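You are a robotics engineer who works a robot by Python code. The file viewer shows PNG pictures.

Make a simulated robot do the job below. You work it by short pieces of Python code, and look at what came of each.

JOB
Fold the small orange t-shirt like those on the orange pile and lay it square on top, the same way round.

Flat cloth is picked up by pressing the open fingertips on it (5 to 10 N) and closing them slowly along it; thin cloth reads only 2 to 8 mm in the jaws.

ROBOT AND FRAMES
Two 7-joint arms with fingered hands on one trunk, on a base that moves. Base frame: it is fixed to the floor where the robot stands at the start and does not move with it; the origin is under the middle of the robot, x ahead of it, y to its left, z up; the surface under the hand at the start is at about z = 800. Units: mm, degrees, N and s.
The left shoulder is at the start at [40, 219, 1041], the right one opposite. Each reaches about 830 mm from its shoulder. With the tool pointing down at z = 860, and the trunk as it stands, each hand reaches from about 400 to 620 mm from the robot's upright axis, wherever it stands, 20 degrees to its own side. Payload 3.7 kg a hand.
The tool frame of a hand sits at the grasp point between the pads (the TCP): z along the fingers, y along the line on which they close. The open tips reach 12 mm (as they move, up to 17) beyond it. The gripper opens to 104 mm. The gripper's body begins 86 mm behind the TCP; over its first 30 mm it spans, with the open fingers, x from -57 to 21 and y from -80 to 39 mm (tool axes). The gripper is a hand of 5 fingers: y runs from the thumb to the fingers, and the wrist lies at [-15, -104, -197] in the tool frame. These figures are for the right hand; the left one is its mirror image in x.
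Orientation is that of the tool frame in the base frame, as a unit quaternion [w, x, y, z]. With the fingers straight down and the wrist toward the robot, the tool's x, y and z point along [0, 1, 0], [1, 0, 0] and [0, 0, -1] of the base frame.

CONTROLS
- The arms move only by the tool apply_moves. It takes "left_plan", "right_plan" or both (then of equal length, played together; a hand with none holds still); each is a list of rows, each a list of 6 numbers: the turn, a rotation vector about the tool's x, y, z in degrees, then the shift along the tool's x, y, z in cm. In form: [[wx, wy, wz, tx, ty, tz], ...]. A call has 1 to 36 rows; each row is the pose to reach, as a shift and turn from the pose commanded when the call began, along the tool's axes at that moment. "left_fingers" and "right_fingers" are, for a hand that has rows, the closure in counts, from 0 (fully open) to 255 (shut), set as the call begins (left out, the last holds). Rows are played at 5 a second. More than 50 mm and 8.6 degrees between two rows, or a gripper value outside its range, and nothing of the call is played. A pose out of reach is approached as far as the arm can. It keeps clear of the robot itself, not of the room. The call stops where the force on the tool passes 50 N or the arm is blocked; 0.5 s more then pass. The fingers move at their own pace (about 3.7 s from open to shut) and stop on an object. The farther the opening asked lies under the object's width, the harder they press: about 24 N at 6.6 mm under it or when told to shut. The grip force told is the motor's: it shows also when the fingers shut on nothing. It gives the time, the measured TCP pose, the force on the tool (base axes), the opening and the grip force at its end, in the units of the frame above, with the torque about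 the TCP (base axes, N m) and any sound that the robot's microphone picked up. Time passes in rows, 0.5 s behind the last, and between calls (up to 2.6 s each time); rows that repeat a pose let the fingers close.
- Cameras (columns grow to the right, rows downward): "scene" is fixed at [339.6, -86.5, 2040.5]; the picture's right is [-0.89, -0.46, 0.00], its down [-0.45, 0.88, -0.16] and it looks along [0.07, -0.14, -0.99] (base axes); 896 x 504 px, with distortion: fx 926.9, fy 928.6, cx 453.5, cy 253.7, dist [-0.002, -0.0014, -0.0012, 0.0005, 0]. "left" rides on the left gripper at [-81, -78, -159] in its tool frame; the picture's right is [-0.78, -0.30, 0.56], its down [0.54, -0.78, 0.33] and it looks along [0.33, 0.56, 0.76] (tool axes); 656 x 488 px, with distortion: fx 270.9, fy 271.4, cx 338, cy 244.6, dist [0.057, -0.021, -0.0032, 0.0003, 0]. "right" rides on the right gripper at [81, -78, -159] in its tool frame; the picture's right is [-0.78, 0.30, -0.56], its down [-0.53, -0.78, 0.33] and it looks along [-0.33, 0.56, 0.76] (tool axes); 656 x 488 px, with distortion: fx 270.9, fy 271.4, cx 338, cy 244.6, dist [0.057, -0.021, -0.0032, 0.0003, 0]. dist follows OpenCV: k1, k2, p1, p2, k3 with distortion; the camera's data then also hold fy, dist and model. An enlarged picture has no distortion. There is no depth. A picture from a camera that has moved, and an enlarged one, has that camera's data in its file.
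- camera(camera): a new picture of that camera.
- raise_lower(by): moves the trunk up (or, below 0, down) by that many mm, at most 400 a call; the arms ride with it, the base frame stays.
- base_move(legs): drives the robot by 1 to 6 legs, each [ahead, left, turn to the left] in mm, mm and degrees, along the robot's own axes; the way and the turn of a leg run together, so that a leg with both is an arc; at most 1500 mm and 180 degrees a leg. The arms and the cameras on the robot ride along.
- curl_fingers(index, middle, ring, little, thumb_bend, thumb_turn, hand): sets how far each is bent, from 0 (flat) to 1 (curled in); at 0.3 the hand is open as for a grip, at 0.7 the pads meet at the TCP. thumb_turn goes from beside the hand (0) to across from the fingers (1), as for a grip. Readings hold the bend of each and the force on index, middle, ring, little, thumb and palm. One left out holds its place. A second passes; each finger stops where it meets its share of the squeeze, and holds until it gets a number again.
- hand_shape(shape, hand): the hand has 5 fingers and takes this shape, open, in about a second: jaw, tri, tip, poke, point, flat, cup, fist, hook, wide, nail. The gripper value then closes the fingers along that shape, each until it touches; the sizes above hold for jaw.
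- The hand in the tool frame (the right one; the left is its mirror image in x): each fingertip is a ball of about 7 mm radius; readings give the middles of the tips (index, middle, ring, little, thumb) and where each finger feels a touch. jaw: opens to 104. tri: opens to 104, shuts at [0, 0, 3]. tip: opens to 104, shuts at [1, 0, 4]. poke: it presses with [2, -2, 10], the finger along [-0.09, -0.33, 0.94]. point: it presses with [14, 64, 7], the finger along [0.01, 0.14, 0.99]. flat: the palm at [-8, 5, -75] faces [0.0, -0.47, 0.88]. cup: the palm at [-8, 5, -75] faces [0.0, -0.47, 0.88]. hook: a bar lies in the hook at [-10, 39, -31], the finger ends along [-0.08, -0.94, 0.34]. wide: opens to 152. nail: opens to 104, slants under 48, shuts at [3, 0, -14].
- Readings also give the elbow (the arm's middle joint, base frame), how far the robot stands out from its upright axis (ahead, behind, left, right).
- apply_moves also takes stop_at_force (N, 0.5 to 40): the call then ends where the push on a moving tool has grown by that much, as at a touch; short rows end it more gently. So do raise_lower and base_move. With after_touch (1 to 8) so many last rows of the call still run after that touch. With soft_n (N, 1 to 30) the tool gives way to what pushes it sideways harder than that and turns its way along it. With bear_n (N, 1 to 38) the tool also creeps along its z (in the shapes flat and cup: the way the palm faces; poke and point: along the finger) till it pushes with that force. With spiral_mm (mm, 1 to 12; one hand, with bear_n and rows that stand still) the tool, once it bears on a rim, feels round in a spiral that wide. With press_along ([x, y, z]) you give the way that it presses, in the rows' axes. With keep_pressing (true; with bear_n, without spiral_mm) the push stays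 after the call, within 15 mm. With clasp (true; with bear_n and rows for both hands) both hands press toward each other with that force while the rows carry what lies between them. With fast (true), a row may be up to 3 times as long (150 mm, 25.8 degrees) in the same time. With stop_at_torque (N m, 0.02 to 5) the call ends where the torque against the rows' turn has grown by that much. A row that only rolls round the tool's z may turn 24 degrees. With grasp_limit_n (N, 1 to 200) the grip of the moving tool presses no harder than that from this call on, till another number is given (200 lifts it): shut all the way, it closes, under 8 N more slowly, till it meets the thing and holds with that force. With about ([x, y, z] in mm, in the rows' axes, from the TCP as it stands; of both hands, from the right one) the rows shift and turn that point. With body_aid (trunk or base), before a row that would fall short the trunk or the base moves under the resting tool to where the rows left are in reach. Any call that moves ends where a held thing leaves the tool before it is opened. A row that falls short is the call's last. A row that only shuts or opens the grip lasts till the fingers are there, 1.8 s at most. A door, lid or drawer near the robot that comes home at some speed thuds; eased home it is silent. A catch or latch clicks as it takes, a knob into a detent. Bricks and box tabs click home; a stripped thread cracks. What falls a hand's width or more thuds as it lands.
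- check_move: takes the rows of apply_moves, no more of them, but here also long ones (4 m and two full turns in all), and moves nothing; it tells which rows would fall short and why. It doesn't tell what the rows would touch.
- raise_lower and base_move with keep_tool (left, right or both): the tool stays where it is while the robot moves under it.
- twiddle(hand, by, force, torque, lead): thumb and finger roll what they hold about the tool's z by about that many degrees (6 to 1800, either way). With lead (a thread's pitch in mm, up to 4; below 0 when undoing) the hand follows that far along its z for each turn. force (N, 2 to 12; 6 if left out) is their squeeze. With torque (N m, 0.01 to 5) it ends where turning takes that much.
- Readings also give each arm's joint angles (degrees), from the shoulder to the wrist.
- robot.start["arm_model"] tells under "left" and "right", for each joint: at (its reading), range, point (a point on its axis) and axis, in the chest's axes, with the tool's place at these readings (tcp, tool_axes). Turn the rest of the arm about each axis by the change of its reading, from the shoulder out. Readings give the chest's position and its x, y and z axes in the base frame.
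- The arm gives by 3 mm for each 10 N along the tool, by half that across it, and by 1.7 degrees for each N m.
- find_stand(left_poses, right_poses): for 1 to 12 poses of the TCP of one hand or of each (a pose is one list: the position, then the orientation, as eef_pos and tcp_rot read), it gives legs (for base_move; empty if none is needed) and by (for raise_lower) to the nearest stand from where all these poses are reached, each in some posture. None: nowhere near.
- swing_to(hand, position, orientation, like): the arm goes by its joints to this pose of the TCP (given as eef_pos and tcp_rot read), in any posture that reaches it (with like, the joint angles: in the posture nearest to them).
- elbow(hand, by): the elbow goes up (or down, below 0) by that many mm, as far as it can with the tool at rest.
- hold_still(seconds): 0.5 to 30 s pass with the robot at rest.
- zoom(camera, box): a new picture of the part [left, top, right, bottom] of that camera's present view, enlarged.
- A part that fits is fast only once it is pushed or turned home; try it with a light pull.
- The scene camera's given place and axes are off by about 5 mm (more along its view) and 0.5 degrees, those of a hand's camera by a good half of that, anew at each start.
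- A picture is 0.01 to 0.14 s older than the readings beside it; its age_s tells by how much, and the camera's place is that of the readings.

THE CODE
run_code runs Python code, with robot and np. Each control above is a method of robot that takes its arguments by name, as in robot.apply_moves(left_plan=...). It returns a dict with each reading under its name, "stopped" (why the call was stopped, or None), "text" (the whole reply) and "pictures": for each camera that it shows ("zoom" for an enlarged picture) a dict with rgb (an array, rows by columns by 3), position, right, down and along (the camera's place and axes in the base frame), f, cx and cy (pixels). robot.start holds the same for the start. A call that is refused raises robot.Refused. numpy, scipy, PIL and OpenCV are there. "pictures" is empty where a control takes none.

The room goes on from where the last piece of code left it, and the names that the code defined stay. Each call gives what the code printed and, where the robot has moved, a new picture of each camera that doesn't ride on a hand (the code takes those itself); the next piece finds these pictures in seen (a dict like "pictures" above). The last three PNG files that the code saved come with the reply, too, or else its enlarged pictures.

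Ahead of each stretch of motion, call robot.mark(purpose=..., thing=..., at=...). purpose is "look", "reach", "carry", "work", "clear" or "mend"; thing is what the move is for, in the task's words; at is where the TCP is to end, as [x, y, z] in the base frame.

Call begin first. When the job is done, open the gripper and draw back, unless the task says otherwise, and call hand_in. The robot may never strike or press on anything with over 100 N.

Request:
begin()

```text
The code runs in /workdir/runs/start0.
time: 0.0
left_eef_pos: [518.8, 6.8, 1098.5]
left_tcp_rot: [0.002, 0.709, 0.705, 0.001]
left_contact_force: [0.0, 0.0, 0.0]
left_moment: [0.0, 0.0, 0.0]
left_grip_width: 103.7
left_finger_force: 0.1
left_shape: jaw
left_bend: [0.3, 0.3, 0.3, 0.3, 0.3, 0.97]
left_finger forces: [0.0, 0.0, 0.0, 0.0, 0.0, 0.0]
left_fingertips: [[-6.4, 57.6, 3.2], [11.6, 59.6, 4.2], [27.6, 59.4, -0.6], [43.1, 56.8, -19.0], [-0.8, -59.2, 2.0]]
left_joint angles: [112.8, 13.4, -72.6, 80.6, -106.4, 100.7, -116.7]
left_elbow: [326.1, 274.0, 1166.9]
right_eef_pos: [378.9, -398.0, 1114.1]
right_tcp_rot: [0.0, 0.708, 0.706, 0.0]
right_contact_force: [0.0, 0.0, 0.0]
right_moment: [0.0, 0.0, 0.0]
right_grip_width: 103.7
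right_finger_force: 0.0
right_shape: jaw
right_bend: [0.3, 0.3, 0.3, 0.3, 0.3, 0.97]
right_finger forces: [0.0, 0.0, 0.1, 0.0, 0.0, 0.0]
right_fingertips: [[5.5, 58.5, 3.0], [-10.3, 59.2, 3.1], [-27.4, 59.0, 0.1], [-42.9, 57.2, -19.3], [-0.4, -59.1, 2.0]]
right_joint angles: [149.3, 77.3, -101.4, 104.3, 97.1, -98.9, 27.1]
right_elbow: [89.0, -523.9, 1115.0]
trunk travel left (down, up): [-278.0, 194.0]
robot x, y, heading: [0.9, -2.8, 0.1]
stands out: [600.0, 410.0, 340.0, 590.0]
chest position: [1.2, -1.8, 1039.9]
chest axes: [[1.0, 0.0, -0.0011], [0.0, 1.0, 0.0018], [0.0011, -0.0018, 1.0]]
at 0 s; pictures: scene
```

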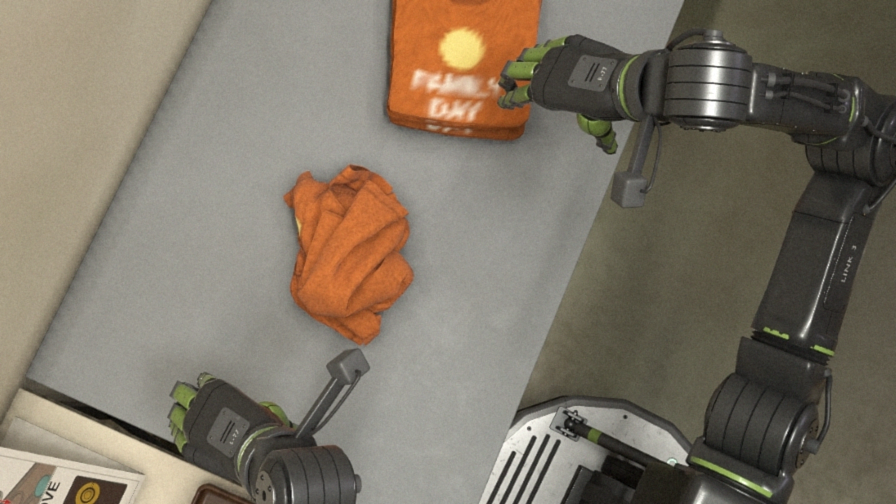

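```python
import numpy as np, cv2, json
from PIL import Image
print(robot.start.keys())
for k,v in robot.start.items():
    if k not in('pictures','text'): print(k, v)
pics={}
for c in ['scene','left','right']:
    r=robot.camera(camera=c)
    p=r['pictures'][c]; pics[c]=p
    print(c,{k:v for k,v in p.items() if k!='rgb'})
    Image.fromarray(p['rgb']).save(f'{c}0.png')
```

```text
dict_keys(['stopped', 'text', 'time', 'left_eef_pos', 'left_tcp_rot', 'left_contact_force', 'left_moment', 'left_grip_width', 'left_finger_force', 'left_shape', 'left_bend', 'left_finger forces', 'left_fingertips', 'left_joint angles', 'left_elbow', 'right_eef_pos', 'right_tcp_rot', 'right_contact_force', 'right_moment', 'right_grip_width', 'right_finger_force', 'right_shape', 'right_bend', 'right_finger forces', 'right_fingertips', 'right_joint angles', 'right_elbow', 'trunk travel left (down, up)', 'robot x, y, heading', 'stands out', 'chest position', 'chest axes', 'pictures', 'arm_model'])
stopped None
time 0.0
left_eef_pos [518.8, 6.8, 1098.5]
left_tcp_rot [0.002, 0.709, 0.705, 0.001]
left_contact_force [0.0, 0.0, 0.0]
left_moment [0.0, 0.0, 0.0]
left_grip_width 103.7
left_finger_force 0.1
left_shape jaw
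left_bend [0.3, 0.3, 0.3, 0.3, 0.3, 0.97]
left_finger forces [0.0, 0.0, 0.0, 0.0, 0.0, 0.0]
left_fingertips [[-6.4, 57.6, 3.2], [11.6, 59.6, 4.2], [27.6, 59.4, -0.6], [43.1, 56.8, -19.0], [-0.8, -59.2, 2.0]]
left_joint angles [112.8, 13.4, -72.6, 80.6, -106.4, 100.7, -116.7]
left_elbow [326.1, 274.0, 1166.9]
right_eef_pos [378.9, -398.0, 1114.1]
right_tcp_rot [0.0, 0.708, 0.706, 0.0]
right_contact_force [0.0, 0.0, 0.0]
right_moment [0.0, 0.0, 0.0]
right_grip_width 103.7
right_finger_force 0.0
right_shape jaw
right_bend [0.3, 0.3, 0.3, 0.3, 0.3, 0.97]
right_finger forces [0.0, 0.0, 0.1, 0.0, 0.0, 0.0]
right_fingertips [[5.5, 58.5, 3.0], [-10.3, 59.2, 3.1], [-27.4, 59.0, 0.1], [-42.9, 57.2, -19.3], [-0.4, -59.1, 2.0]]
right_joint angles [149.3, 77.3, -101.4, 104.3, 97.1, -98.9, 27.1]
right_elbow [89.0, -523.9, 1115.0]
trunk travel left (down, up) [-278.0, 194.0]
robot x, y, heading [0.9, -2.8, 0.1]
stands out [600.0, 410.0, 340.0, 590.0]
chest position [1.2, -1.8, 1039.9]
chest axes [[1.0, 0.0, -0.0011], [0.0, 1.0, 0.0018], [0.0011, -0.0018, 1.0]]
arm_model {'left': {'at': [112.82, 13.43, -72.6, 80.58, -106.38, 100.68, -116.71], 'range': [[-66.0, 170.0], [-23.0, 147.0], [-147.0, 147.0], [2.0, 144.0], [-164.0, 164.0], [-115.0, 115.0], [-172.0, 172.0]], 'point': [[38.8, 152.5, 0.4], [38.8, 221.0, 0.2], [124.1, 243.2, 36.2], [324.8, 276.4, 127.3], [364.1, 201.8, 173.0], [410.5, 27.2, 256.7], [444.0, 26.8, 213.0]], 'axis': [[0.0, -1.0, 0.0018], [-0.3889, 0.0017, 0.9213], [-0.8961, -0.2329, -0.3778], [0.4351, -0.2925, -0.8516], [-0.2332, 0.8769, -0.4203], [0.7117, 0.4485, 0.5407], [-0.608, 0.0076, 0.7939]], 'slides': [False, False, False, False, False, False, False], 'tcp': [516.4, 10.6, 60.3], 'tool_axes': [[0.0055, 1.0, -0.0053], [1.0, -0.0055, 0.0078], [0.0077, -0.0054, -1.0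]]}, 'right': {'at': [149.27, 77.3, -101.38, 104.29, 97.11, -98.87, 27.15], 'range': [[-66.0, 170.0], [-23.0, 147.0], [-147.0, 147.0], [2.0, 144.0], [-164.0, 164.0], [-115.0, 115.0], [-172.0, 172.0]], 'point': [[38.8, -148.7, 0.9], [38.8, -217.2, 1.0], [49.5, -310.0, 19.2], [87.5, -522.2, 76.0], [150.1, -497.8, 144.4], [271.4, -408.1, 274.2], [304.6, -408.3, 230.3]], 'axis': [[0.0, -1.0, 0.0018], [0.8601, -0.0009, -0.5101], [0.1121, -0.9752, 0.1908], [-0.7451, 0.0446, 0.6655], [0.6095, 0.4508, 0.6521], [0.3611, -0.8902, 0.2779], [0.6033, -0.0042, -0.7975]], 'slides': [False, False, False, False, False, False, False], 'tcp': [376.3, -394.0, 77.1], 'tool_axes': [[0.0031, 1.0, -0.0029], [1.0, -0.0031, 0.0019], [0.0019, -0.0029, -1.0]]}}
scene {'position': array([ 339.6,  -86.5, 2040.5]), 'right': array([-0.8902, -0.4556,  0.    ]), 'down': array([-0.4499,  0.8789, -0.1584]), 'along': array([ 0.0722, -0.141 , -0.9874]), 'f': 926.9, 'cx': 453.5, 'cy': 253.7, 'fy': 928.6, 'dist': array([-0.002 , -0.0014, -0.0012,  0.0005,  0.    ]), 'model': 'radial', 'age_s': 0.035}
left {'position': array([ 439.8,  -73.1, 1256.9]), 'right': array([-0.2973, -0.7766, -0.5554]), 'down': array([-0.7724,  0.5375, -0.3382]), 'along': array([ 0.5613,  0.3285, -0.7596]), 'f': 270.9, 'cx': 338.0, 'cy': 244.6, 'fy': 271.4, 'dist': array([ 0.057 , -0.021 , -0.0032,  0.0003,  0.    ]), 'model': 'radial', 'age_s': 0.028}
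right {'position': array([ 300.5, -317.1, 1274.3]), 'right': array([ 0.2945, -0.7761,  0.5575]), 'down': array([-0.7785, -0.5331, -0.331 ]), 'along': array([ 0.5542, -0.3366, -0.7613]), 'f': 270.9, 'cx': 338.0, 'cy': 244.6, 'fy': 271.4, 'dist': array([ 0.057 , -0.021 , -0.0032,  0.0003,  0.    ]), 'model': 'radial', 'age_s': 0.048}
at 0 s; pictures: scene0.png, left0.png, right0.png
```

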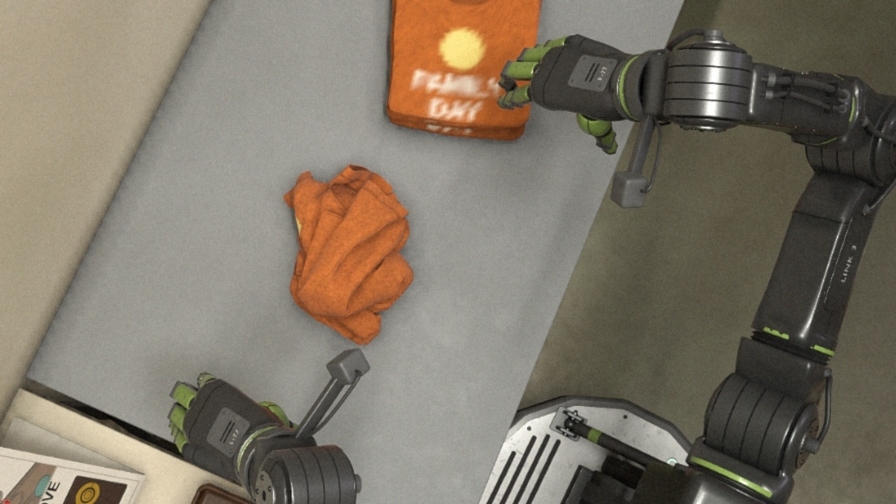

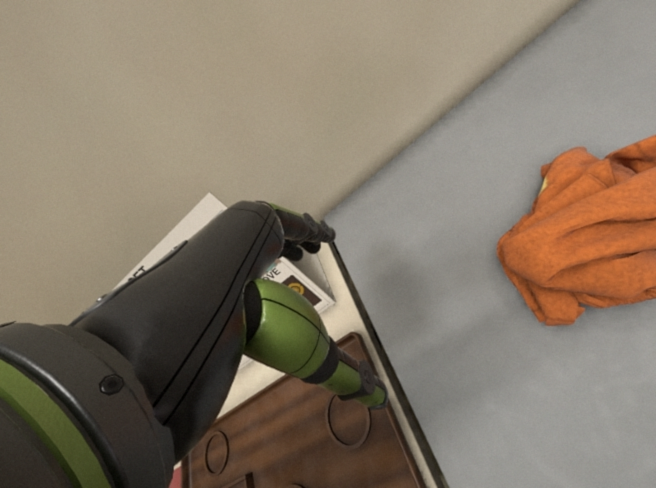

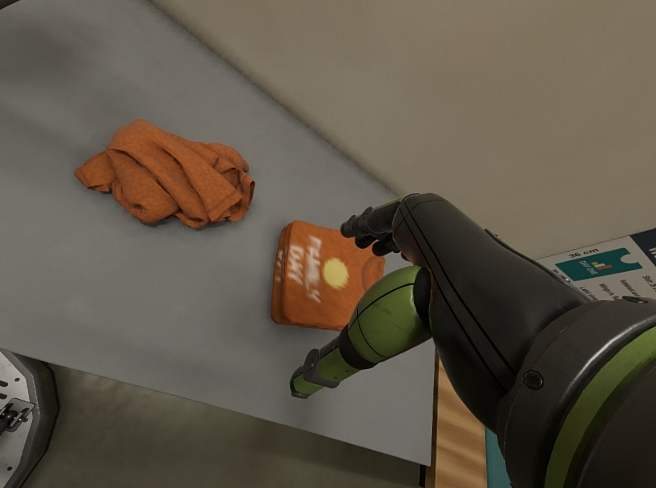

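```python
def z(cam,box,name):
    r=robot.zoom(camera=cam,box=box); p=r['pictures']['zoom']; Image.fromarray(p['rgb']).save(name); return p
a=z('scene',[250,150,450,360],'z1.png')
b=z('scene',[350,0,580,160],'z2.png')
c=z('right',[240,190,420,350],'z3.png')
print({k:v for k,v in a.items() if k!='rgb'}, a['rgb'].shape)
```

```text
{'position': array([ 339.6,  -86.5, 2040.5]), 'right': array([-0.8902, -0.4556,  0.    ]), 'down': array([-0.4499,  0.8789, -0.1584]), 'along': array([ 0.0722, -0.141 , -0.9874]), 'f': 2234.3, 'cx': 697.7, 'cy': 249.3, 'age_s': 0.035} (506, 896, 3)
at 0 s; pictures: z1.png, z2.png, z3.png
```

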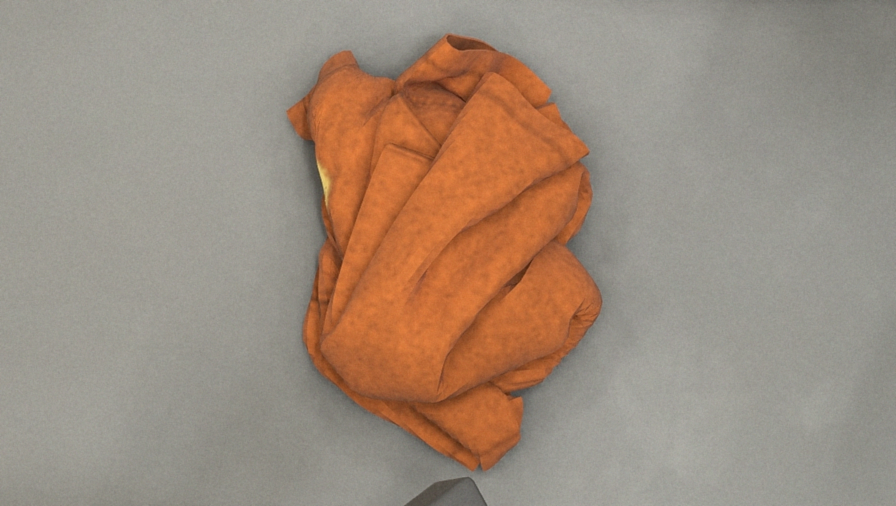

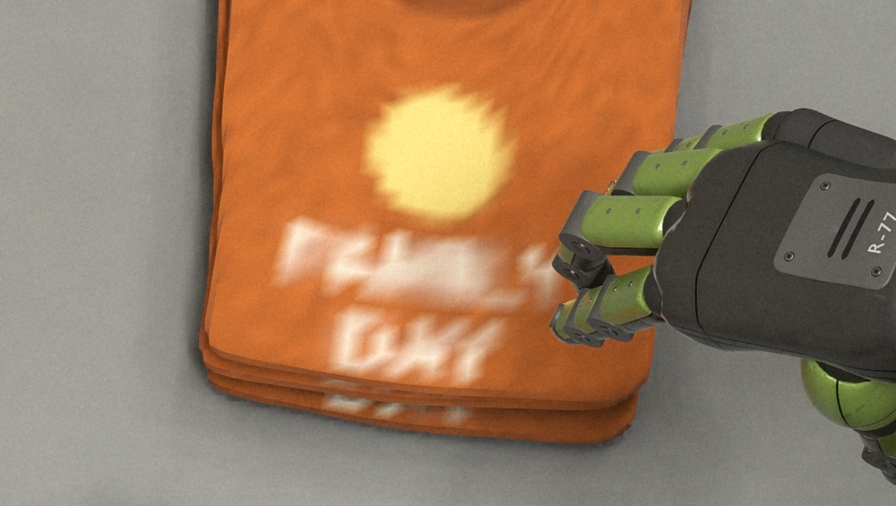

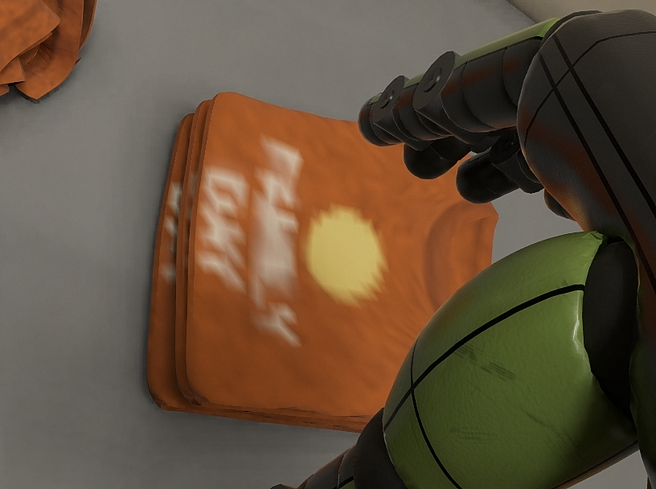

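```python
from scipy.spatial.transform import Rotation as Rot
def camK(p):
    K=np.array([[p['f'],0,p['cx']],[0,p.get('fy',p['f']),p['cy']],[0,0,1.]])
    d=np.array(p.get('dist',np.zeros(5)),float)
    R=np.array([p['right'],p['down'],p['along']],float)
    return K,d,R,np.array(p['position'],float)
def ray(p,uv):
    K,d,R,t=camK(p)
    n=cv2.undistortPoints(np.array(uv,float).reshape(-1,1,2),K,d).reshape(-1,2)
    v=np.c_[n,np.ones(len(n))]@R
    return t,v/np.linalg.norm(v,axis=1)[:,None]
def unp(p,uv,z=800):
    t,v=ray(p,uv); s=(z-t[2])/v[:,2]; o=t+v*s[:,None]
    return o[0] if len(o)==1 else o
def proj(p,X):
    K,d,R,t=camK(p); X=np.array(X,float).reshape(-1,3); c=(X-t)@R.T
    uv,_=cv2.projectPoints(c,np.zeros(3),np.zeros(3),K,d); uv=uv.reshape(-1,2)
    bad=(c[:,2]<=1)|(np.hypot(c[:,0],c[:,1])>1.75*c[:,2])
    uv[bad]=-1e4
    return uv
def tri(p1,uv1,p2,uv2):
    t1,v1=ray(p1,uv1);t2,v2=ray(p2,uv2);v1=v1[0];v2=v2[0]
    s=np.linalg.lstsq(np.c_[v1,-v2],t2-t1,rcond=None)[0]
    a=t1+s[0]*v1;b=t2+s[1]*v2
    return (a+b)/2,np.linalg.norm(a-b)
def ortho(p,name=None,xr=(150,900),yr=(-750,250),z=800,s=1.0,grid=50):
    # up = +x, left = +y
    xs=np.arange(xr[1],xr[0],-1/s); ys=np.arange(yr[1],yr[0],-1/s)
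    Y,X=np.meshgrid(ys,xs)
    uv=proj(p,np.c_[X.ravel(),Y.ravel(),np.full(X.size,z)]).astype(np.float32)
    im=cv2.remap(p['rgb'],uv[:,0].reshape(X.shape),uv[:,1].reshape(X.shape),cv2.INTER_CUBIC)
    if grid:
        ov=im.copy()
        for x in range(int(np.ceil(xr[0]/grid)*grid),xr[1],grid):
            r=int(round((xr[1]-x)*s)); cv2.line(ov,(0,r),(im.shape[1],r),(0,255,255),1)
        for y in range(int(np.ceil(yr[0]/grid)*grid),yr[1],grid):
            c=int(round((yr[1]-y)*s)); cv2.line(ov,(c,0),(c,im.shape[0]),(0,255,255),1)
        im=cv2.addWeighted(im,0.78,ov,0.22,0)
        for x in range(int(np.ceil(xr[0]/grid)*grid),xr[1],grid):
            r=int(round((xr[1]-x)*s)); cv2.putText(im,str(x),(2,r-2),0,0.38,(255,255,0),1)
        for y in range(int(np.ceil(yr[0]/grid)*grid),yr[1],grid):
            c=int(round((yr[1]-y)*s)); cv2.putText(im,str(y),(c+2,11),0,0.38,(255,255,0),1)
    if name: Image.fromarray(im).save(name)
    return im
ortho(pics['scene'],'o1.png');ortho(pics['right'],'o2.png');ortho(pics['left'],'o3.png')
# table corner, triangulated
print(tri(pics['scene'],(24,378),pics['left'],(324,218)))
print(tri(pics['scene'],(363,343),pics['right'],(75,173)))
print(tri(b,(442,152),c,(345,255)))
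print(tri(b,(210,350),c,(222,93)))
print(tri(b,(640,395),c,(192,402)))
print(tri(b,(630,435),c,(152,405)))
```

```text
(array([866.13556929, 140.32324251, 797.52893036]), np.float64(12.371567980429825))
(array([ 487.670956  , -103.60976373,  790.80681799]), np.float64(8.535974318899594))
(array([ 538.74727046, -509.02922682,  868.2504342 ]), np.float64(7.486667743681007))
(array([ 588.35893742, -393.84375624,  862.77008168]), np.float64(15.193870858726745))
(array([ 417.87486711, -453.69551906,  869.50373955]), np.float64(10.78178126370358))
(array([ 417.10495775, -447.39386225,  831.16630011]), np.float64(9.871676899806882))
at 0 s; pictures: o1.png, o2.png, o3.png
```

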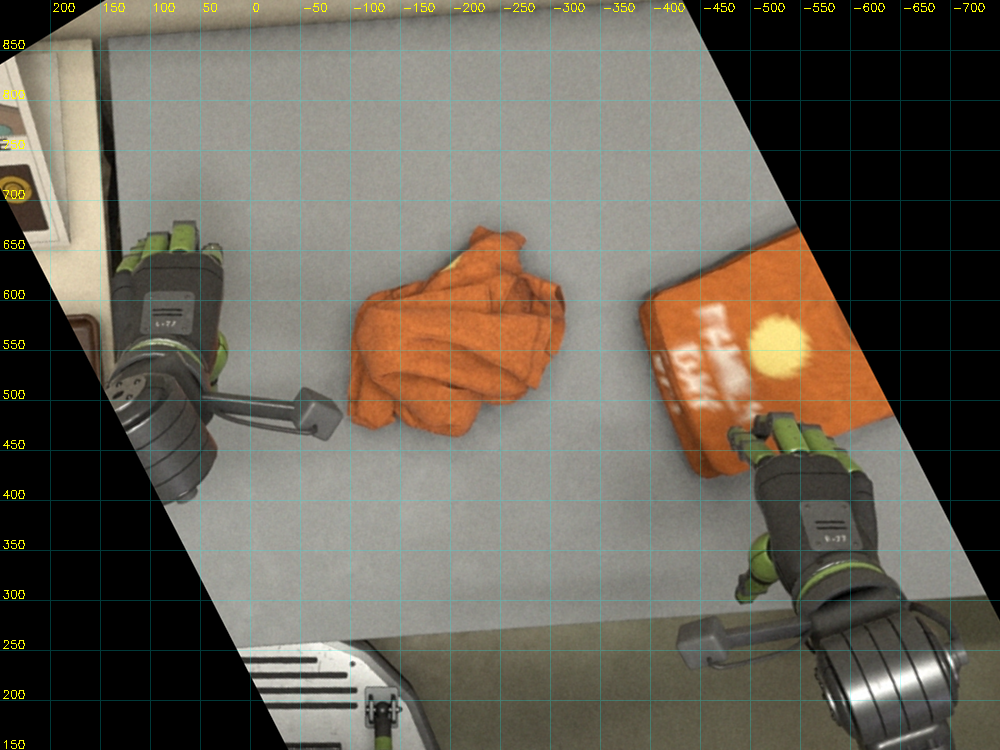

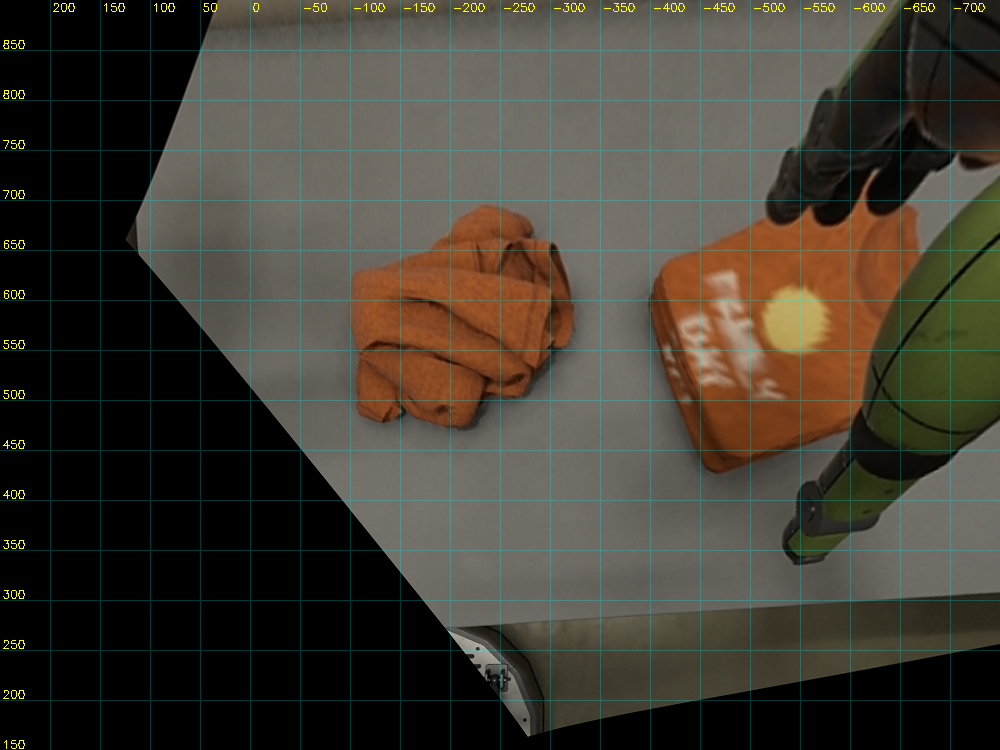

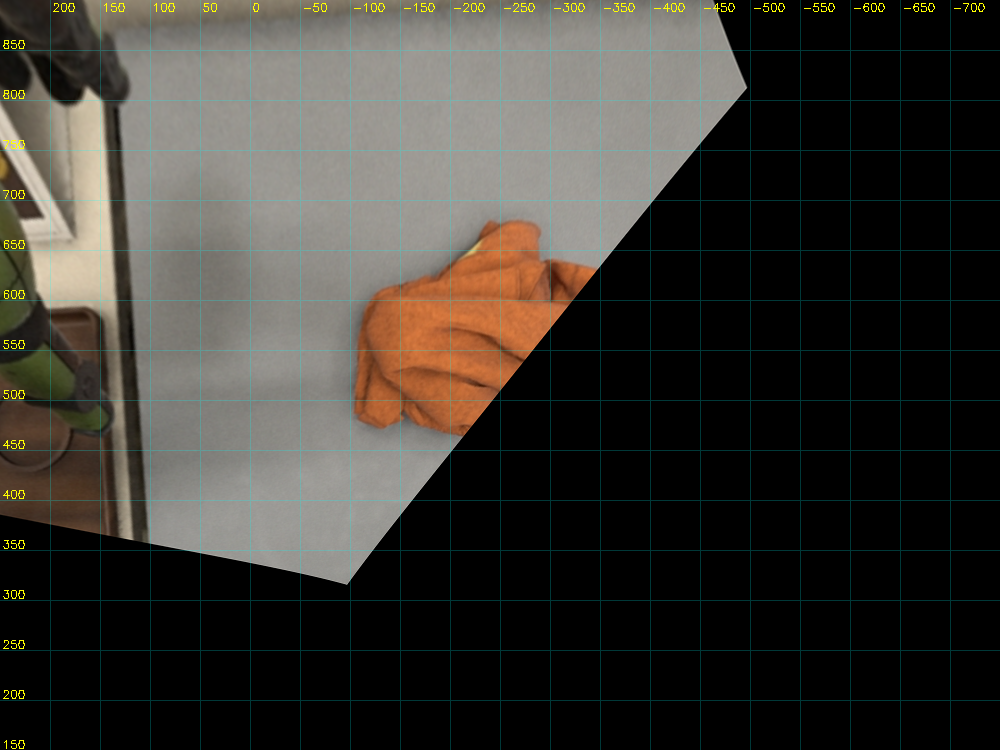

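```python
zs=z('scene',[270,160,430,260],'z1.png')
zr=z('right',[65,105,265,245],'z2.png')
zl=z('left',[486,125,656,335],'z3.png')
```

```text
at 0 s; pictures: z1.png, z2.png, z3.png
```

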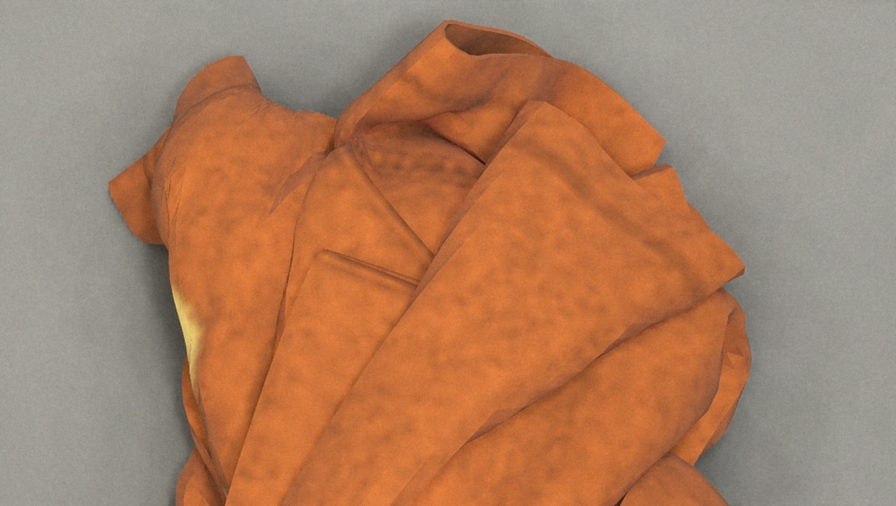

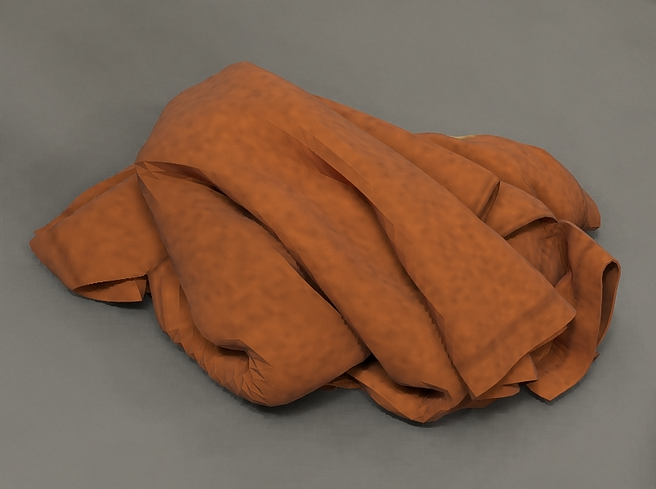

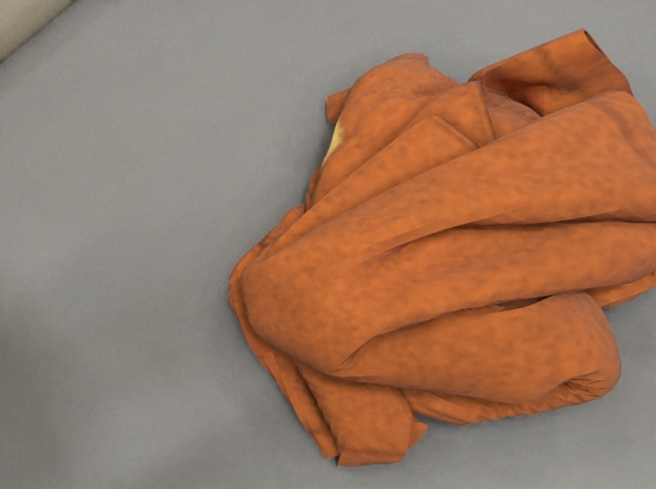

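```python
_=z('scene',[375,60,545,155],'z1.png')
_=z('right',[262,260,362,340],'z2.png')
_=z('right',[330,225,410,305],'z3.png')
```

```text
at 0 s; pictures: z1.png, z2.png, z3.png
```

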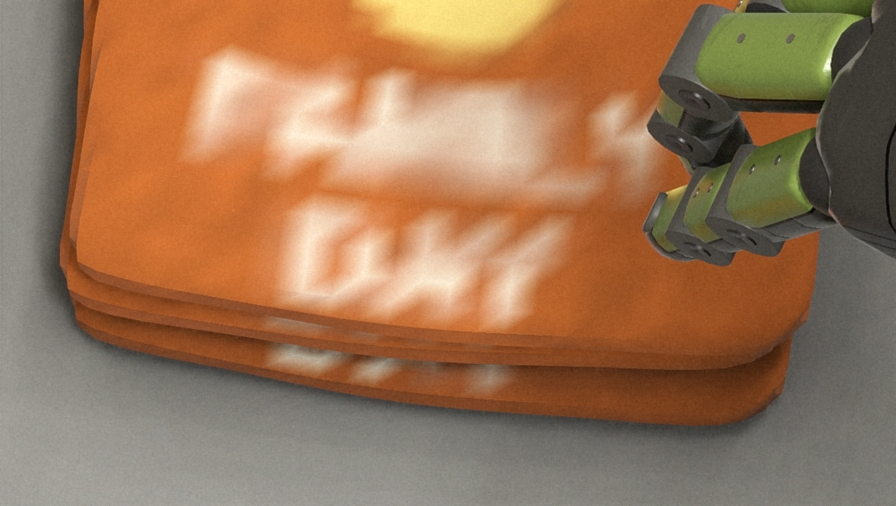

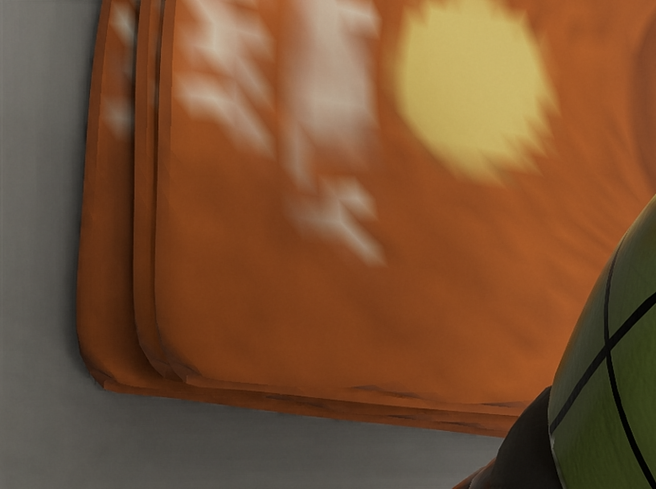

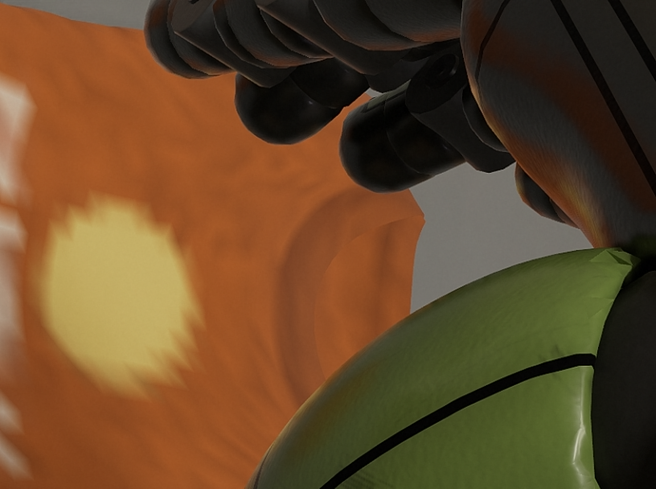

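```python
import time
def enh(rgb,clip=2.5):
    lab=cv2.cvtColor(rgb,cv2.COLOR_RGB2LAB)
    lab[...,0]=cv2.createCLAHE(clip,(4,4)).apply(lab[...,0])
    return cv2.cvtColor(lab,cv2.COLOR_LAB2RGB)
def ze(cam,box,name,up=1.5):
    r=robot.zoom(camera=cam,box=box); p=r['pictures']['zoom']
    im=enh(p['rgb']); im=cv2.resize(im,None,fx=up,fy=up,interpolation=cv2.INTER_CUBIC)
    Image.fromarray(im).save(name); p=dict(p); p['up']=up; return p
za=ze('right',[165,145,275,235],'z1.png')
zb=ze('scene',[280,240,430,350],'z2.png')
zc=ze('right',[70,140,180,230],'z3.png')
```

```text
at 0 s; pictures: z1.png, z2.png, z3.png
```

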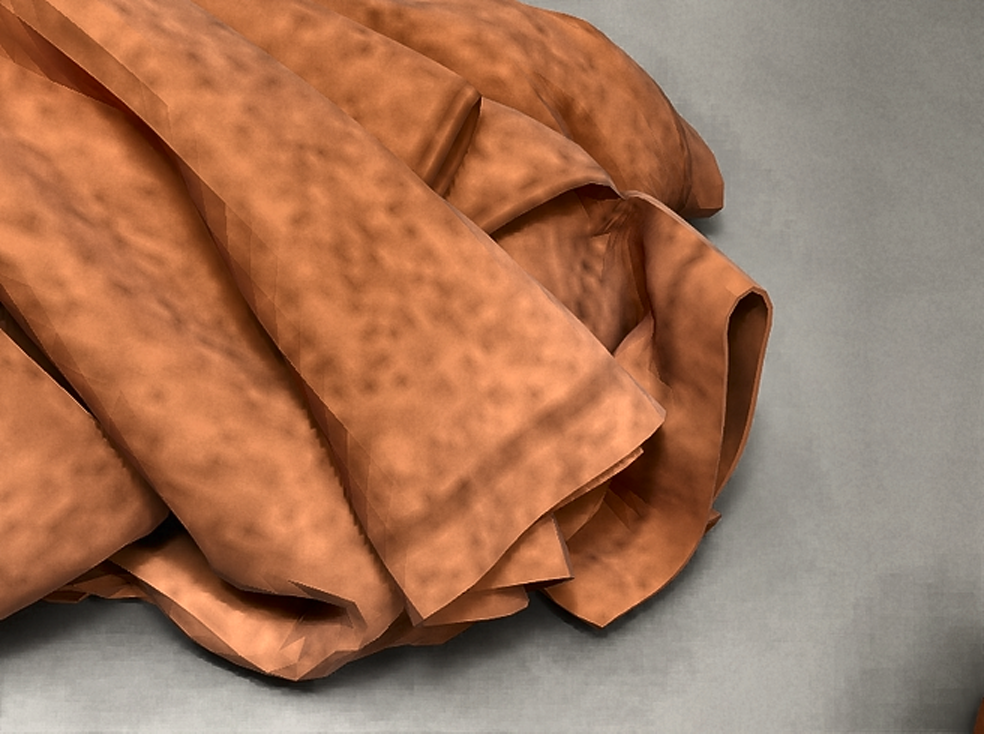

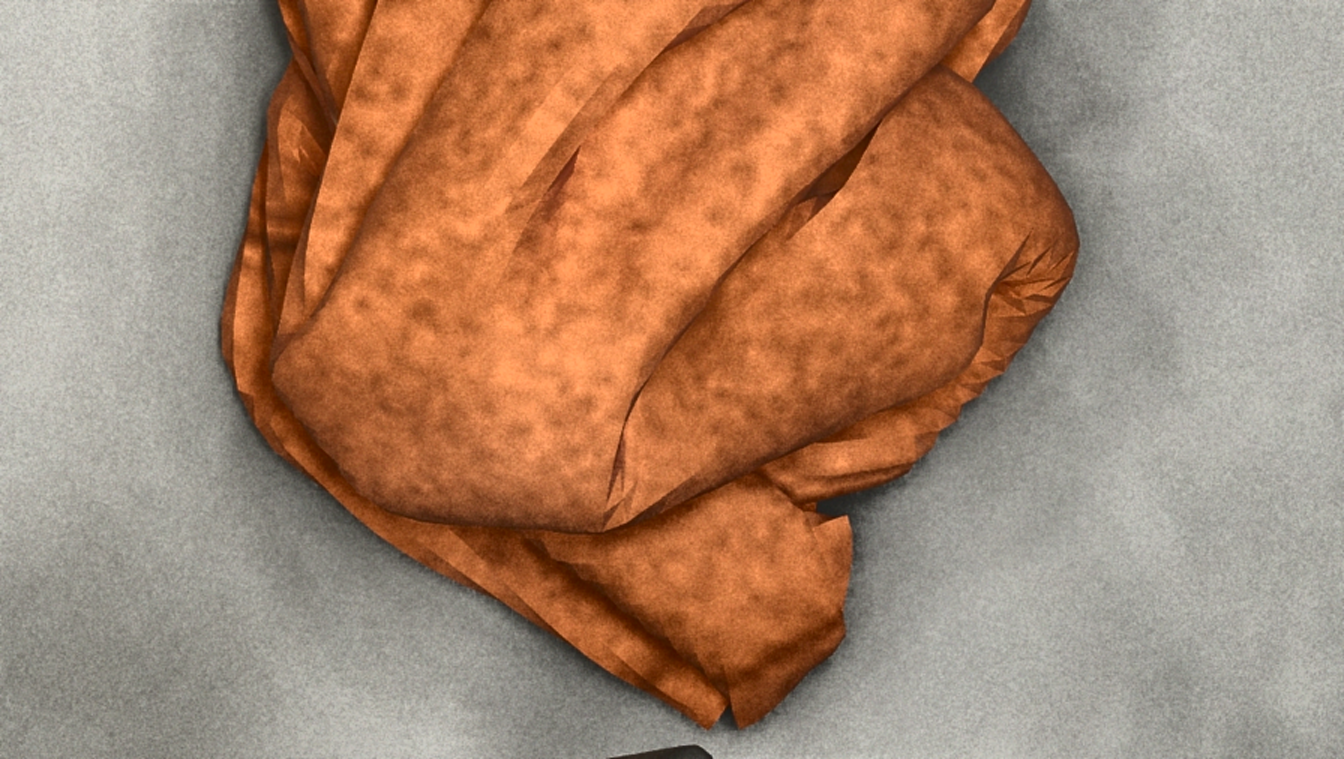

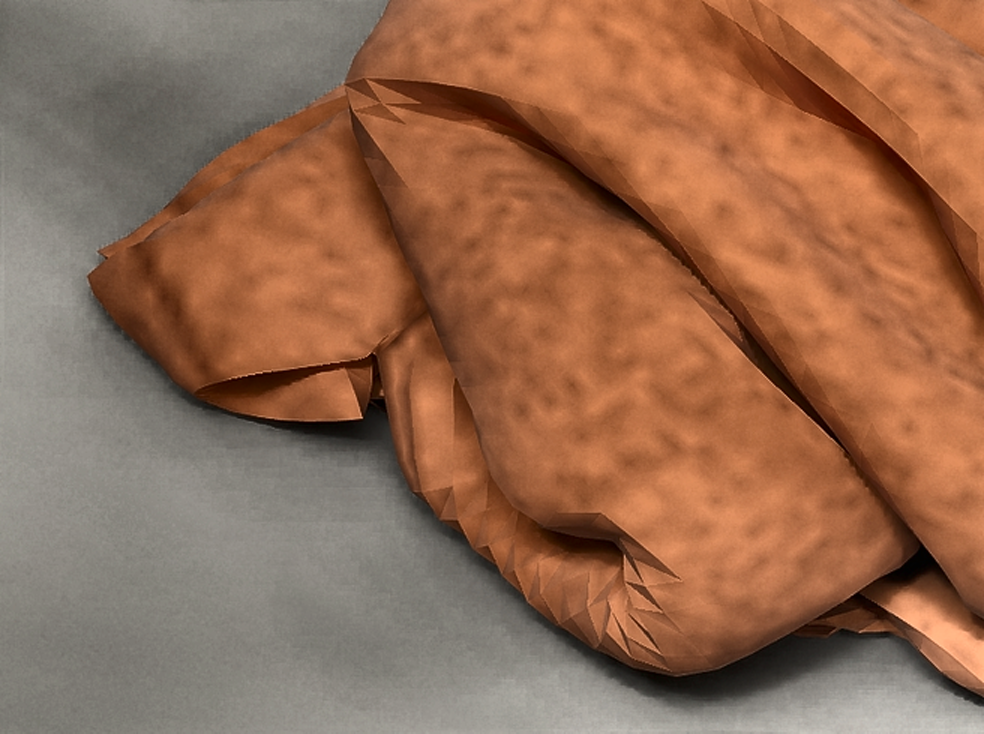

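```python
from scipy.optimize import least_squares
AM=robot.start['arm_model']
def fk(h,q):
    m=AM[h]; R=np.eye(3); t=np.zeros(3); pts=[]
    for i in range(7):
        p=np.array(m['point'][i]); a=np.array(m['axis'][i]); a=a/np.linalg.norm(a)
        pts.append(R@p+t)
        Ri=Rot.from_rotvec(a*np.radians(q[i]-m['at'][i])).as_matrix()
        t=R@(p-Ri@p)+t; R=R@Ri
    return R@np.array(m['tcp'])+t, R@np.array(m['tool_axes']).T, np.array(pts)
R0=np.array([[0,1,0],[1,0,0],[0,0,-1.]]).T
def ori(yaw=0,pitch=0,roll=0):
    # yaw about base z; pitch>0: fingers lean forward (toward tool +y heading); roll>0: fingers lean to the left of the heading
    return Rot.from_euler('z',yaw,degrees=True).as_matrix()@Rot.from_euler('y',-pitch,degrees=True).as_matrix()@Rot.from_euler('x',roll,degrees=True).as_matrix()@R0
def q2R(q): return Rot.from_quat([q[1],q[2],q[3],q[0]]).as_matrix()
def R2q(R):
    q=Rot.from_matrix(R).as_quat(); return [float(q[3]),float(q[0]),float(q[1]),float(q[2])]
def ik(h,pos,R,chest=(1,-2,1040),q0=None,head=0):
    Rc=Rot.from_euler('z',head,degrees=True).as_matrix()
    P=Rc.T@(np.array(pos,float)-np.array(chest)); Rl=Rc.T@R
    lo,hi=np.array(AM[h]['range']).T
    q0=np.clip(np.array(AM[h]['at'] if q0 is None else q0,float),lo+2.1,hi-2.1)
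    def f(q):
        p,r,_=fk(h,q); return np.r_[p-P,Rot.from_matrix(r@Rl.T).as_rotvec()*300,(q-q0)*0.01]
    s=least_squares(f,q0,bounds=(lo+2,hi-2),max_nfev=60)
    return s.x,np.linalg.norm(s.fun[:6])
print(ori(0,30)[:,2],ori(0,0,30)[:,2])
for h,y in(('right',-220),):
  for pitch in(0,20,40):
    for zz in (800,1000,1250):
      print(h,pitch,zz,[ (x,round(ik(h,(x,y,zz),ori(0,pitch))[1])) for x in (300,350,400,500,600,700,750,800,850)])
print(tri(za,(665/1.5,415/1.5),zs,(535,100)))
print(tri(za,(420/1.5,622/1.5),zs,(745,270)))
print(tri(za,(478/1.5,95/1.5),zs,(322,252)))
print(tri(za,(762/1.5,292/1.5),zs,(447,22)))
print(tri(za,(603/1.5,626/1.5),zs,(665,145)))
print(tri(zl,(630,92),zs,(535,100)),tri(zl,(438,116),zs,(322,252)),tri(zl,(585,30),zs,(447,22)))
print(tri(zl,(630,92),za,(665/1.5,415/1.5)),tri(zl,(438,116),za,(478/1.5,95/1.5)),tri(zl,(585,30),za,(762/1.5,292/1.5)))
```

```text
[ 0.5        0.        -0.8660254] [ 0.         0.5       -0.8660254]
right 0 800 [(300, 64), (350, 23), (400, 0), (500, 0), (600, 0), (700, 0), (750, 0), (800, 39), (850, 82)]
right 0 1000 [(300, 13), (350, 0), (400, 0), (500, 0), (600, 0), (700, 0), (750, 12), (800, 51), (850, 92)]
right 0 1250 [(300, 0), (350, 0), (400, 0), (500, 0), (600, 0), (700, 62), (750, 95), (800, 129), (850, 164)]
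right 20 800 [(300, 103), (350, 64), (400, 21), (500, 0), (600, 0), (700, 0), (750, 0), (800, 0), (850, 37)]
right 20 1000 [(300, 74), (350, 45), (400, 12), (500, 0), (600, 0), (700, 0), (750, 0), (800, 0), (850, 37)]
right 20 1250 [(300, 0), (350, 0), (400, 0), (500, 0), (600, 0), (700, 0), (750, 33), (800, 68), (850, 105)]
right 40 800 [(300, 60), (350, 44), (400, 17), (500, 0), (600, 0), (700, 0), (750, 0), (800, 0), (850, 12)]
right 40 1000 [(300, 136), (350, 106), (400, 69), (500, 0), (600, 0), (700, 0), (750, 0), (800, 0), (850, 0)]
right 40 1250 [(300, 0), (350, 0), (400, 0), (500, 0), (600, 0), (700, 0), (750, 0), (800, 13), (850, 53)]
(array([ 575.63053315, -297.98450824,  848.80006978]), np.float64(11.867190398697579))
(array([ 507.84988993, -283.73338132,  841.50186027]), np.float64(12.152492068836912))
(array([ 602.3997702 , -234.73090719,  867.33927067]), np.float64(12.25600099132151))
(array([ 600.06083451, -300.9294157 ,  872.33399107]), np.float64(9.905876318903468))
(array([ 547.43748867, -310.96798081,  806.211959  ]), np.float64(13.420438802383071))
(array([ 564.64211731, -288.41914391,  876.96308734]), np.float64(5.854134830823699)) (array([ 591.04603469, -227.03003673,  895.55277137]), np.float64(4.122552703863867)) (array([ 593.8067514 , -293.85518301,  887.62614283]), np.float64(1.8252670283468526))
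(array([ 570.67666242, -302.37091833,  856.89057935]), np.float64(5.395959910840459)) (array([ 601.23673002, -239.72486191,  871.18203941]), np.float64(4.035128985997602)) (array([ 601.02644076, -304.72005764,  872.02178535]), np.float64(3.353806067386071))
at 0 s; pictures: none, as the robot has not moved
```

```python
obs=[] # each: list of (cam,pic,uv)
def U(x,y): return (x/1.5,y/1.5)
obs.append([('scene',zs,(535,100)),('right',za,U(665,415)),('left',zl,(630,92))])
obs.append([('scene',zs,(322,252)),('right',za,U(478,95)),('left',zl,(438,116))])
obs.append([('scene',zs,(447,22)),('right',za,U(762,292)),('left',zl,(585,30))])
obs.append([('scene',zb,U(738,727)),('right',zc,U(88,277)),('left',zl,(339,465))])
obs.append([('scene',zb,U(712,727)),('right',zc,U(98,252)),('left',zl,(333,458))])
obs.append([('scene',zb,U(849,517)),('right',zc,U(362,418)),('left',zl,(428,428))])
obs.append([('scene',zb,U(607,530)),('right',zc,U(346,85)),('left',zl,(335,375))])
obs.append([('scene',zs,(745,270)),('right',za,U(420,622))])
obs.append([('scene',zs,(665,145)),('right',za,U(603,626))])
obs.append([('scene',zs,(672,167)),('right',za,U(572,578))])
obs.append([('scene',zs,(110,185)),('left',zl,(327,97))])
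obs.append([('scene',b,(440,153)),('right',c,(345,255))])
obs.append([('scene',pics['scene'],(24,378)),('left',pics['left'],(324,218))])
CAL={k:np.zeros(6) for k in('scene','left','right')}
def fix(p,cam,v=None):
    v=CAL[cam] if v is None else v
    R=np.array([p['right'],p['down'],p['along']],float).T
    R2=R@Rot.from_rotvec(np.radians(v[:3])).as_matrix()
    q=dict(p); q['position']=np.array(p['position'])+R@v[3:]; q['right'],q['down'],q['along']=R2.T; return q
def mtri(views):
    A=np.zeros((3,3));bb=np.zeros(3);L=[]
    for p,uv in views:
        t,v=ray(p,uv);v=v[0];M=np.eye(3)-np.outer(v,v);A+=M;bb+=M@t;L.append((M,t))
    X=np.linalg.solve(A,bb); return X,np.concatenate([M@(X-t) for M,t in L])
sig=np.r_[[.4]*3,4,4,7,[.3]*3,3,3,3,[.3]*3,3,3,3]
def res(x):
    v=dict(scene=x[:6],left=x[6:12],right=x[12:]); o=[x/sig]
    for ob in obs: o.append(mtri([(fix(p,cn,v[cn]),uv) for cn,p,uv in ob])[1]/1.0)
    return np.concatenate(o)
s=least_squares(res,np.zeros(18)); x=s.x; CAL=dict(scene=x[:6],left=x[6:12],right=x[12:])
np.set_printoptions(precision=1,suppress=True,linewidth=150)
print({k:np.round(v,2).tolist() for k,v in CAL.items()})
for ob in obs:
    X,e=mtri([(fix(p,cn),uv) for cn,p,uv in ob]); print(X,round(np.linalg.norm(e),1))
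```

```text
{'scene': [0.34, 0.01, 0.25, 0.39, -1.22, 1.8], 'left': [-0.09, -0.09, -0.2, 0.62, -1.51, 2.01], 'right': [-0.02, -0.17, 0.03, -0.85, 0.49, -2.91]}
[ 573.4 -300.7  854.3] 2.5
[ 601.5 -237.6  871.5] 0.4
[ 601.8 -303.6  871.4] 1.8
[ 482.8 -107.2  804.4] 0.5
[ 486.9 -105.9  806.3] 1.1
[ 482.3 -152.3  809.1] 1.2
[ 516.8 -128.2  849.8] 0.4
[ 507.2 -286.2  845.7] 0.2
[ 547.7 -313.7  807.4] 0.8
[ 538.3 -303.7  836. ] 0.4
[ 675.8 -235.   809. ] 1.7
[ 545.4 -518.8  851.9] 0.3
[867.2 134.7 799.9] 0.7
at 0 s; pictures: none, as the robot has not moved
```

```python
from scipy.spatial.transform import Slerp
from scipy.interpolate import PchipInterpolator
ST=dict(robot.start)
def upd(r):
    for k,v in r.items():
        if k not in('pictures',): ST[k]=v
    return r
def pose(h): return np.array(ST[h+'_eef_pos'],float), q2R(ST[h+'_tcp_rot'])
def show(hs=('left','right')):
    print('t',ST['time'],'stopped',ST['stopped'],'chest',ST['chest position'],'base',ST['robot x, y, heading'])
    for h in hs:
        print(h,ST[h+'_eef_pos'],ST[h+'_tcp_rot'],'F',ST[h+'_contact_force'],'w',ST[h+'_grip_width'],'gf',ST[h+'_finger_force'],'ff',ST[h+'_finger forces'],'q',ST[h+'_joint angles'])
def cnt(w): return int(round(np.clip(255*(1-w/104),0,255)))
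def curve(h,wps,start=None):
    p0,r0=pose(h) if start is None else start
    P=[p0];Rs=[r0]
    for w in wps:
        P.append(np.array(w[0],float)); Rs.append(Rs[-1] if w[1] is None else w[1])
    return np.array(P),Rot.from_matrix(np.array(Rs))
def plan(d,step=35,astep=6.5,ease=True,n=None):
    # d: hand -> list of (pos,R); same number of waypoints per hand
    C={h:curve(h,w) for h,w in d.items()}
    seg=np.max([np.maximum(np.linalg.norm(np.diff(P,axis=0),axis=1)/step,np.degrees((Rs[:-1].inv()*Rs[1:]).magnitude())/astep) for P,Rs in C.values()],axis=0)
    T=np.r_[0,np.cumsum(np.maximum(seg,0.05))]
    N=n or max(1,int(np.ceil(T[-1]+(1.5 if ease and T[-1]>2 else 0))))
    while True:
        if ease and N>=4:
            w=np.ones(N); w[0]=w[-1]=0.45; w[1]=w[-2]=0.85
        else: w=np.ones(N)
        ts=np.minimum(np.cumsum(w)/w.sum()*T[-1],T[-1]); out={}; ok=True
        for h,(P,Rs) in C.items():
            pp=PchipInterpolator(T,P)(ts); rr=Slerp(T,Rs)(ts)
            out[h]=list(zip(pp,rr.as_matrix()))
            allp=np.vstack([P[0],pp]); allr=Rot.concatenate([Rs[0],rr])
            if step<=48 and (np.linalg.norm(np.diff(allp,axis=0),axis=1).max()>49 or np.degrees((allr[:-1].inv()*allr[1:]).magnitude()).max()>8.4): ok=False
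        if ok: return out
        N+=1
def rows(h,poses):
    p0,r0=pose(h)
    return [np.r_[np.degrees(Rot.from_matrix(r0.T@R).as_rotvec()),r0.T@(np.array(p)-p0)/10].round(3).tolist() for p,R in poses]
def play(pl,fing={},hold=0,**kw):
    N=len(next(iter(pl.values()))); r=None
    for i in range(0,N,36):
        a={}
        for h,ps in pl.items():
            ps=list(ps[i:i+36])
            if i+36>=N: ps+= [ps[-1]]*min(hold,36-len(ps))
            a[h+'_plan']=rows(h,ps)
            if h in fing and i==0: a[h+'_fingers']=fing[h]
        r=upd(robot.apply_moves(**a,**kw))
        if r['stopped']: break
    return r
def chk(pl):
    a={h+'_plan':rows(h,ps[:36]) for h,ps in pl.items()}
    r=robot.check_move(**a); print(r['text'][:700]); return r
def go(d,fing={},step=35,astep=6.5,hold=0,n=None,ease=True,**kw):
    r=play(plan(d,step,astep,ease,n),fing,hold,**kw); show(tuple(d)); return r
def cam(cn,name=None):
    p=fix(robot.camera(camera=cn)['pictures'][cn],cn)
    if name: Image.fromarray(p['rgb']).save(name)
    return p
def zo(cn,box,name=None,up=1.0,e=False):
    p=fix(robot.zoom(camera=cn,box=[int(v) for v in box])['pictures']['zoom'],cn)
    im=enh(p['rgb']) if e else p['rgb']
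    if up!=1:
        im=cv2.resize(im,None,fx=up,fy=up,interpolation=cv2.INTER_CUBIC)
        p['f']*=up; p['cx']=(p['cx']+.5)*up-.5; p['cy']=(p['cy']+.5)*up-.5
    p['rgb']=im
    if name: Image.fromarray(im).save(name)
    return p
def zat(cn,X,half,name=None,up=1.0,e=False):
    p=cam(cn); uv=proj(p,X)[0]; H,W=p['rgb'].shape[:2]
    hw=half; hh=half*H/W
    u=np.clip(uv[0],hw,W-hw); v=np.clip(uv[1],hh,H-hh)
    return zo(cn,[u-hw,v-hh,u+hw,v+hh],name,up,e)
pl=plan({'right':[((520,-300,990),ori(-6)),((562,-278,915),ori(-8))]})
chk(pl)
robot.mark(purpose='reach',thing='hem of the small orange t-shirt',at=[562,-278,835])
r=upd(robot.hand_shape(shape='tri',hand='right')); print(r['right_fingertips'],r['right_bend'])
go({'right':[((520,-300,990),ori(-6)),((562,-278,915),ori(-8))]},{'right':cnt(42)})
print(ST['right_fingertips'])
pr=cam('right','r.png'); zr=zat('right',(560,-280,860),110,'z1.png',1.5); zl=zat('left',(560,-280,870),90,'z2.png',1.5)
```

```text
every row is in reach
right fingertips at the last pose, as now bent (base frame): [[619.0, -279.0, 914.0], [618.0, -296.0, 913.0], [615.0, -313.0, 917.0], [611.0, -328.0, 936.0], [503.0, -269.0, 915.0]]
[[9.0, 57.9, 3.3], [-9.2, 59.0, 4.0], [-25.6, -6.4, -49.9], [-36.2, -8.5, -56.1], [-0.4, -59.1, 2.0]] [0.31, 0.3, 0.92, 0.93, 0.3, 0.97]
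t 4.1 stopped None chest [2.1, -1.4, 1039.7] base [0.9, -2.8, 0.1]
right [561.3, -277.3, 916.3] [-0.001, 0.754, 0.657, 0.0] F [0.1, 0.0, 0.1] w 42.4 gf 0.2 ff [0.0, 0.0, 0.0, 0.0, 0.0, 0.1] q [118.3, 52.8, -114.6, 99.7, 75.1, -64.0, 59.0]
[[8.8, 28.0, 4.7], [-9.1, 27.3, 3.8], [-25.6, -7.2, -55.3], [-36.4, -8.2, -62.2], [-0.3, -29.1, 2.9]]
at 4 s; pictures: scene, r.png, z1.png, z2.png
```

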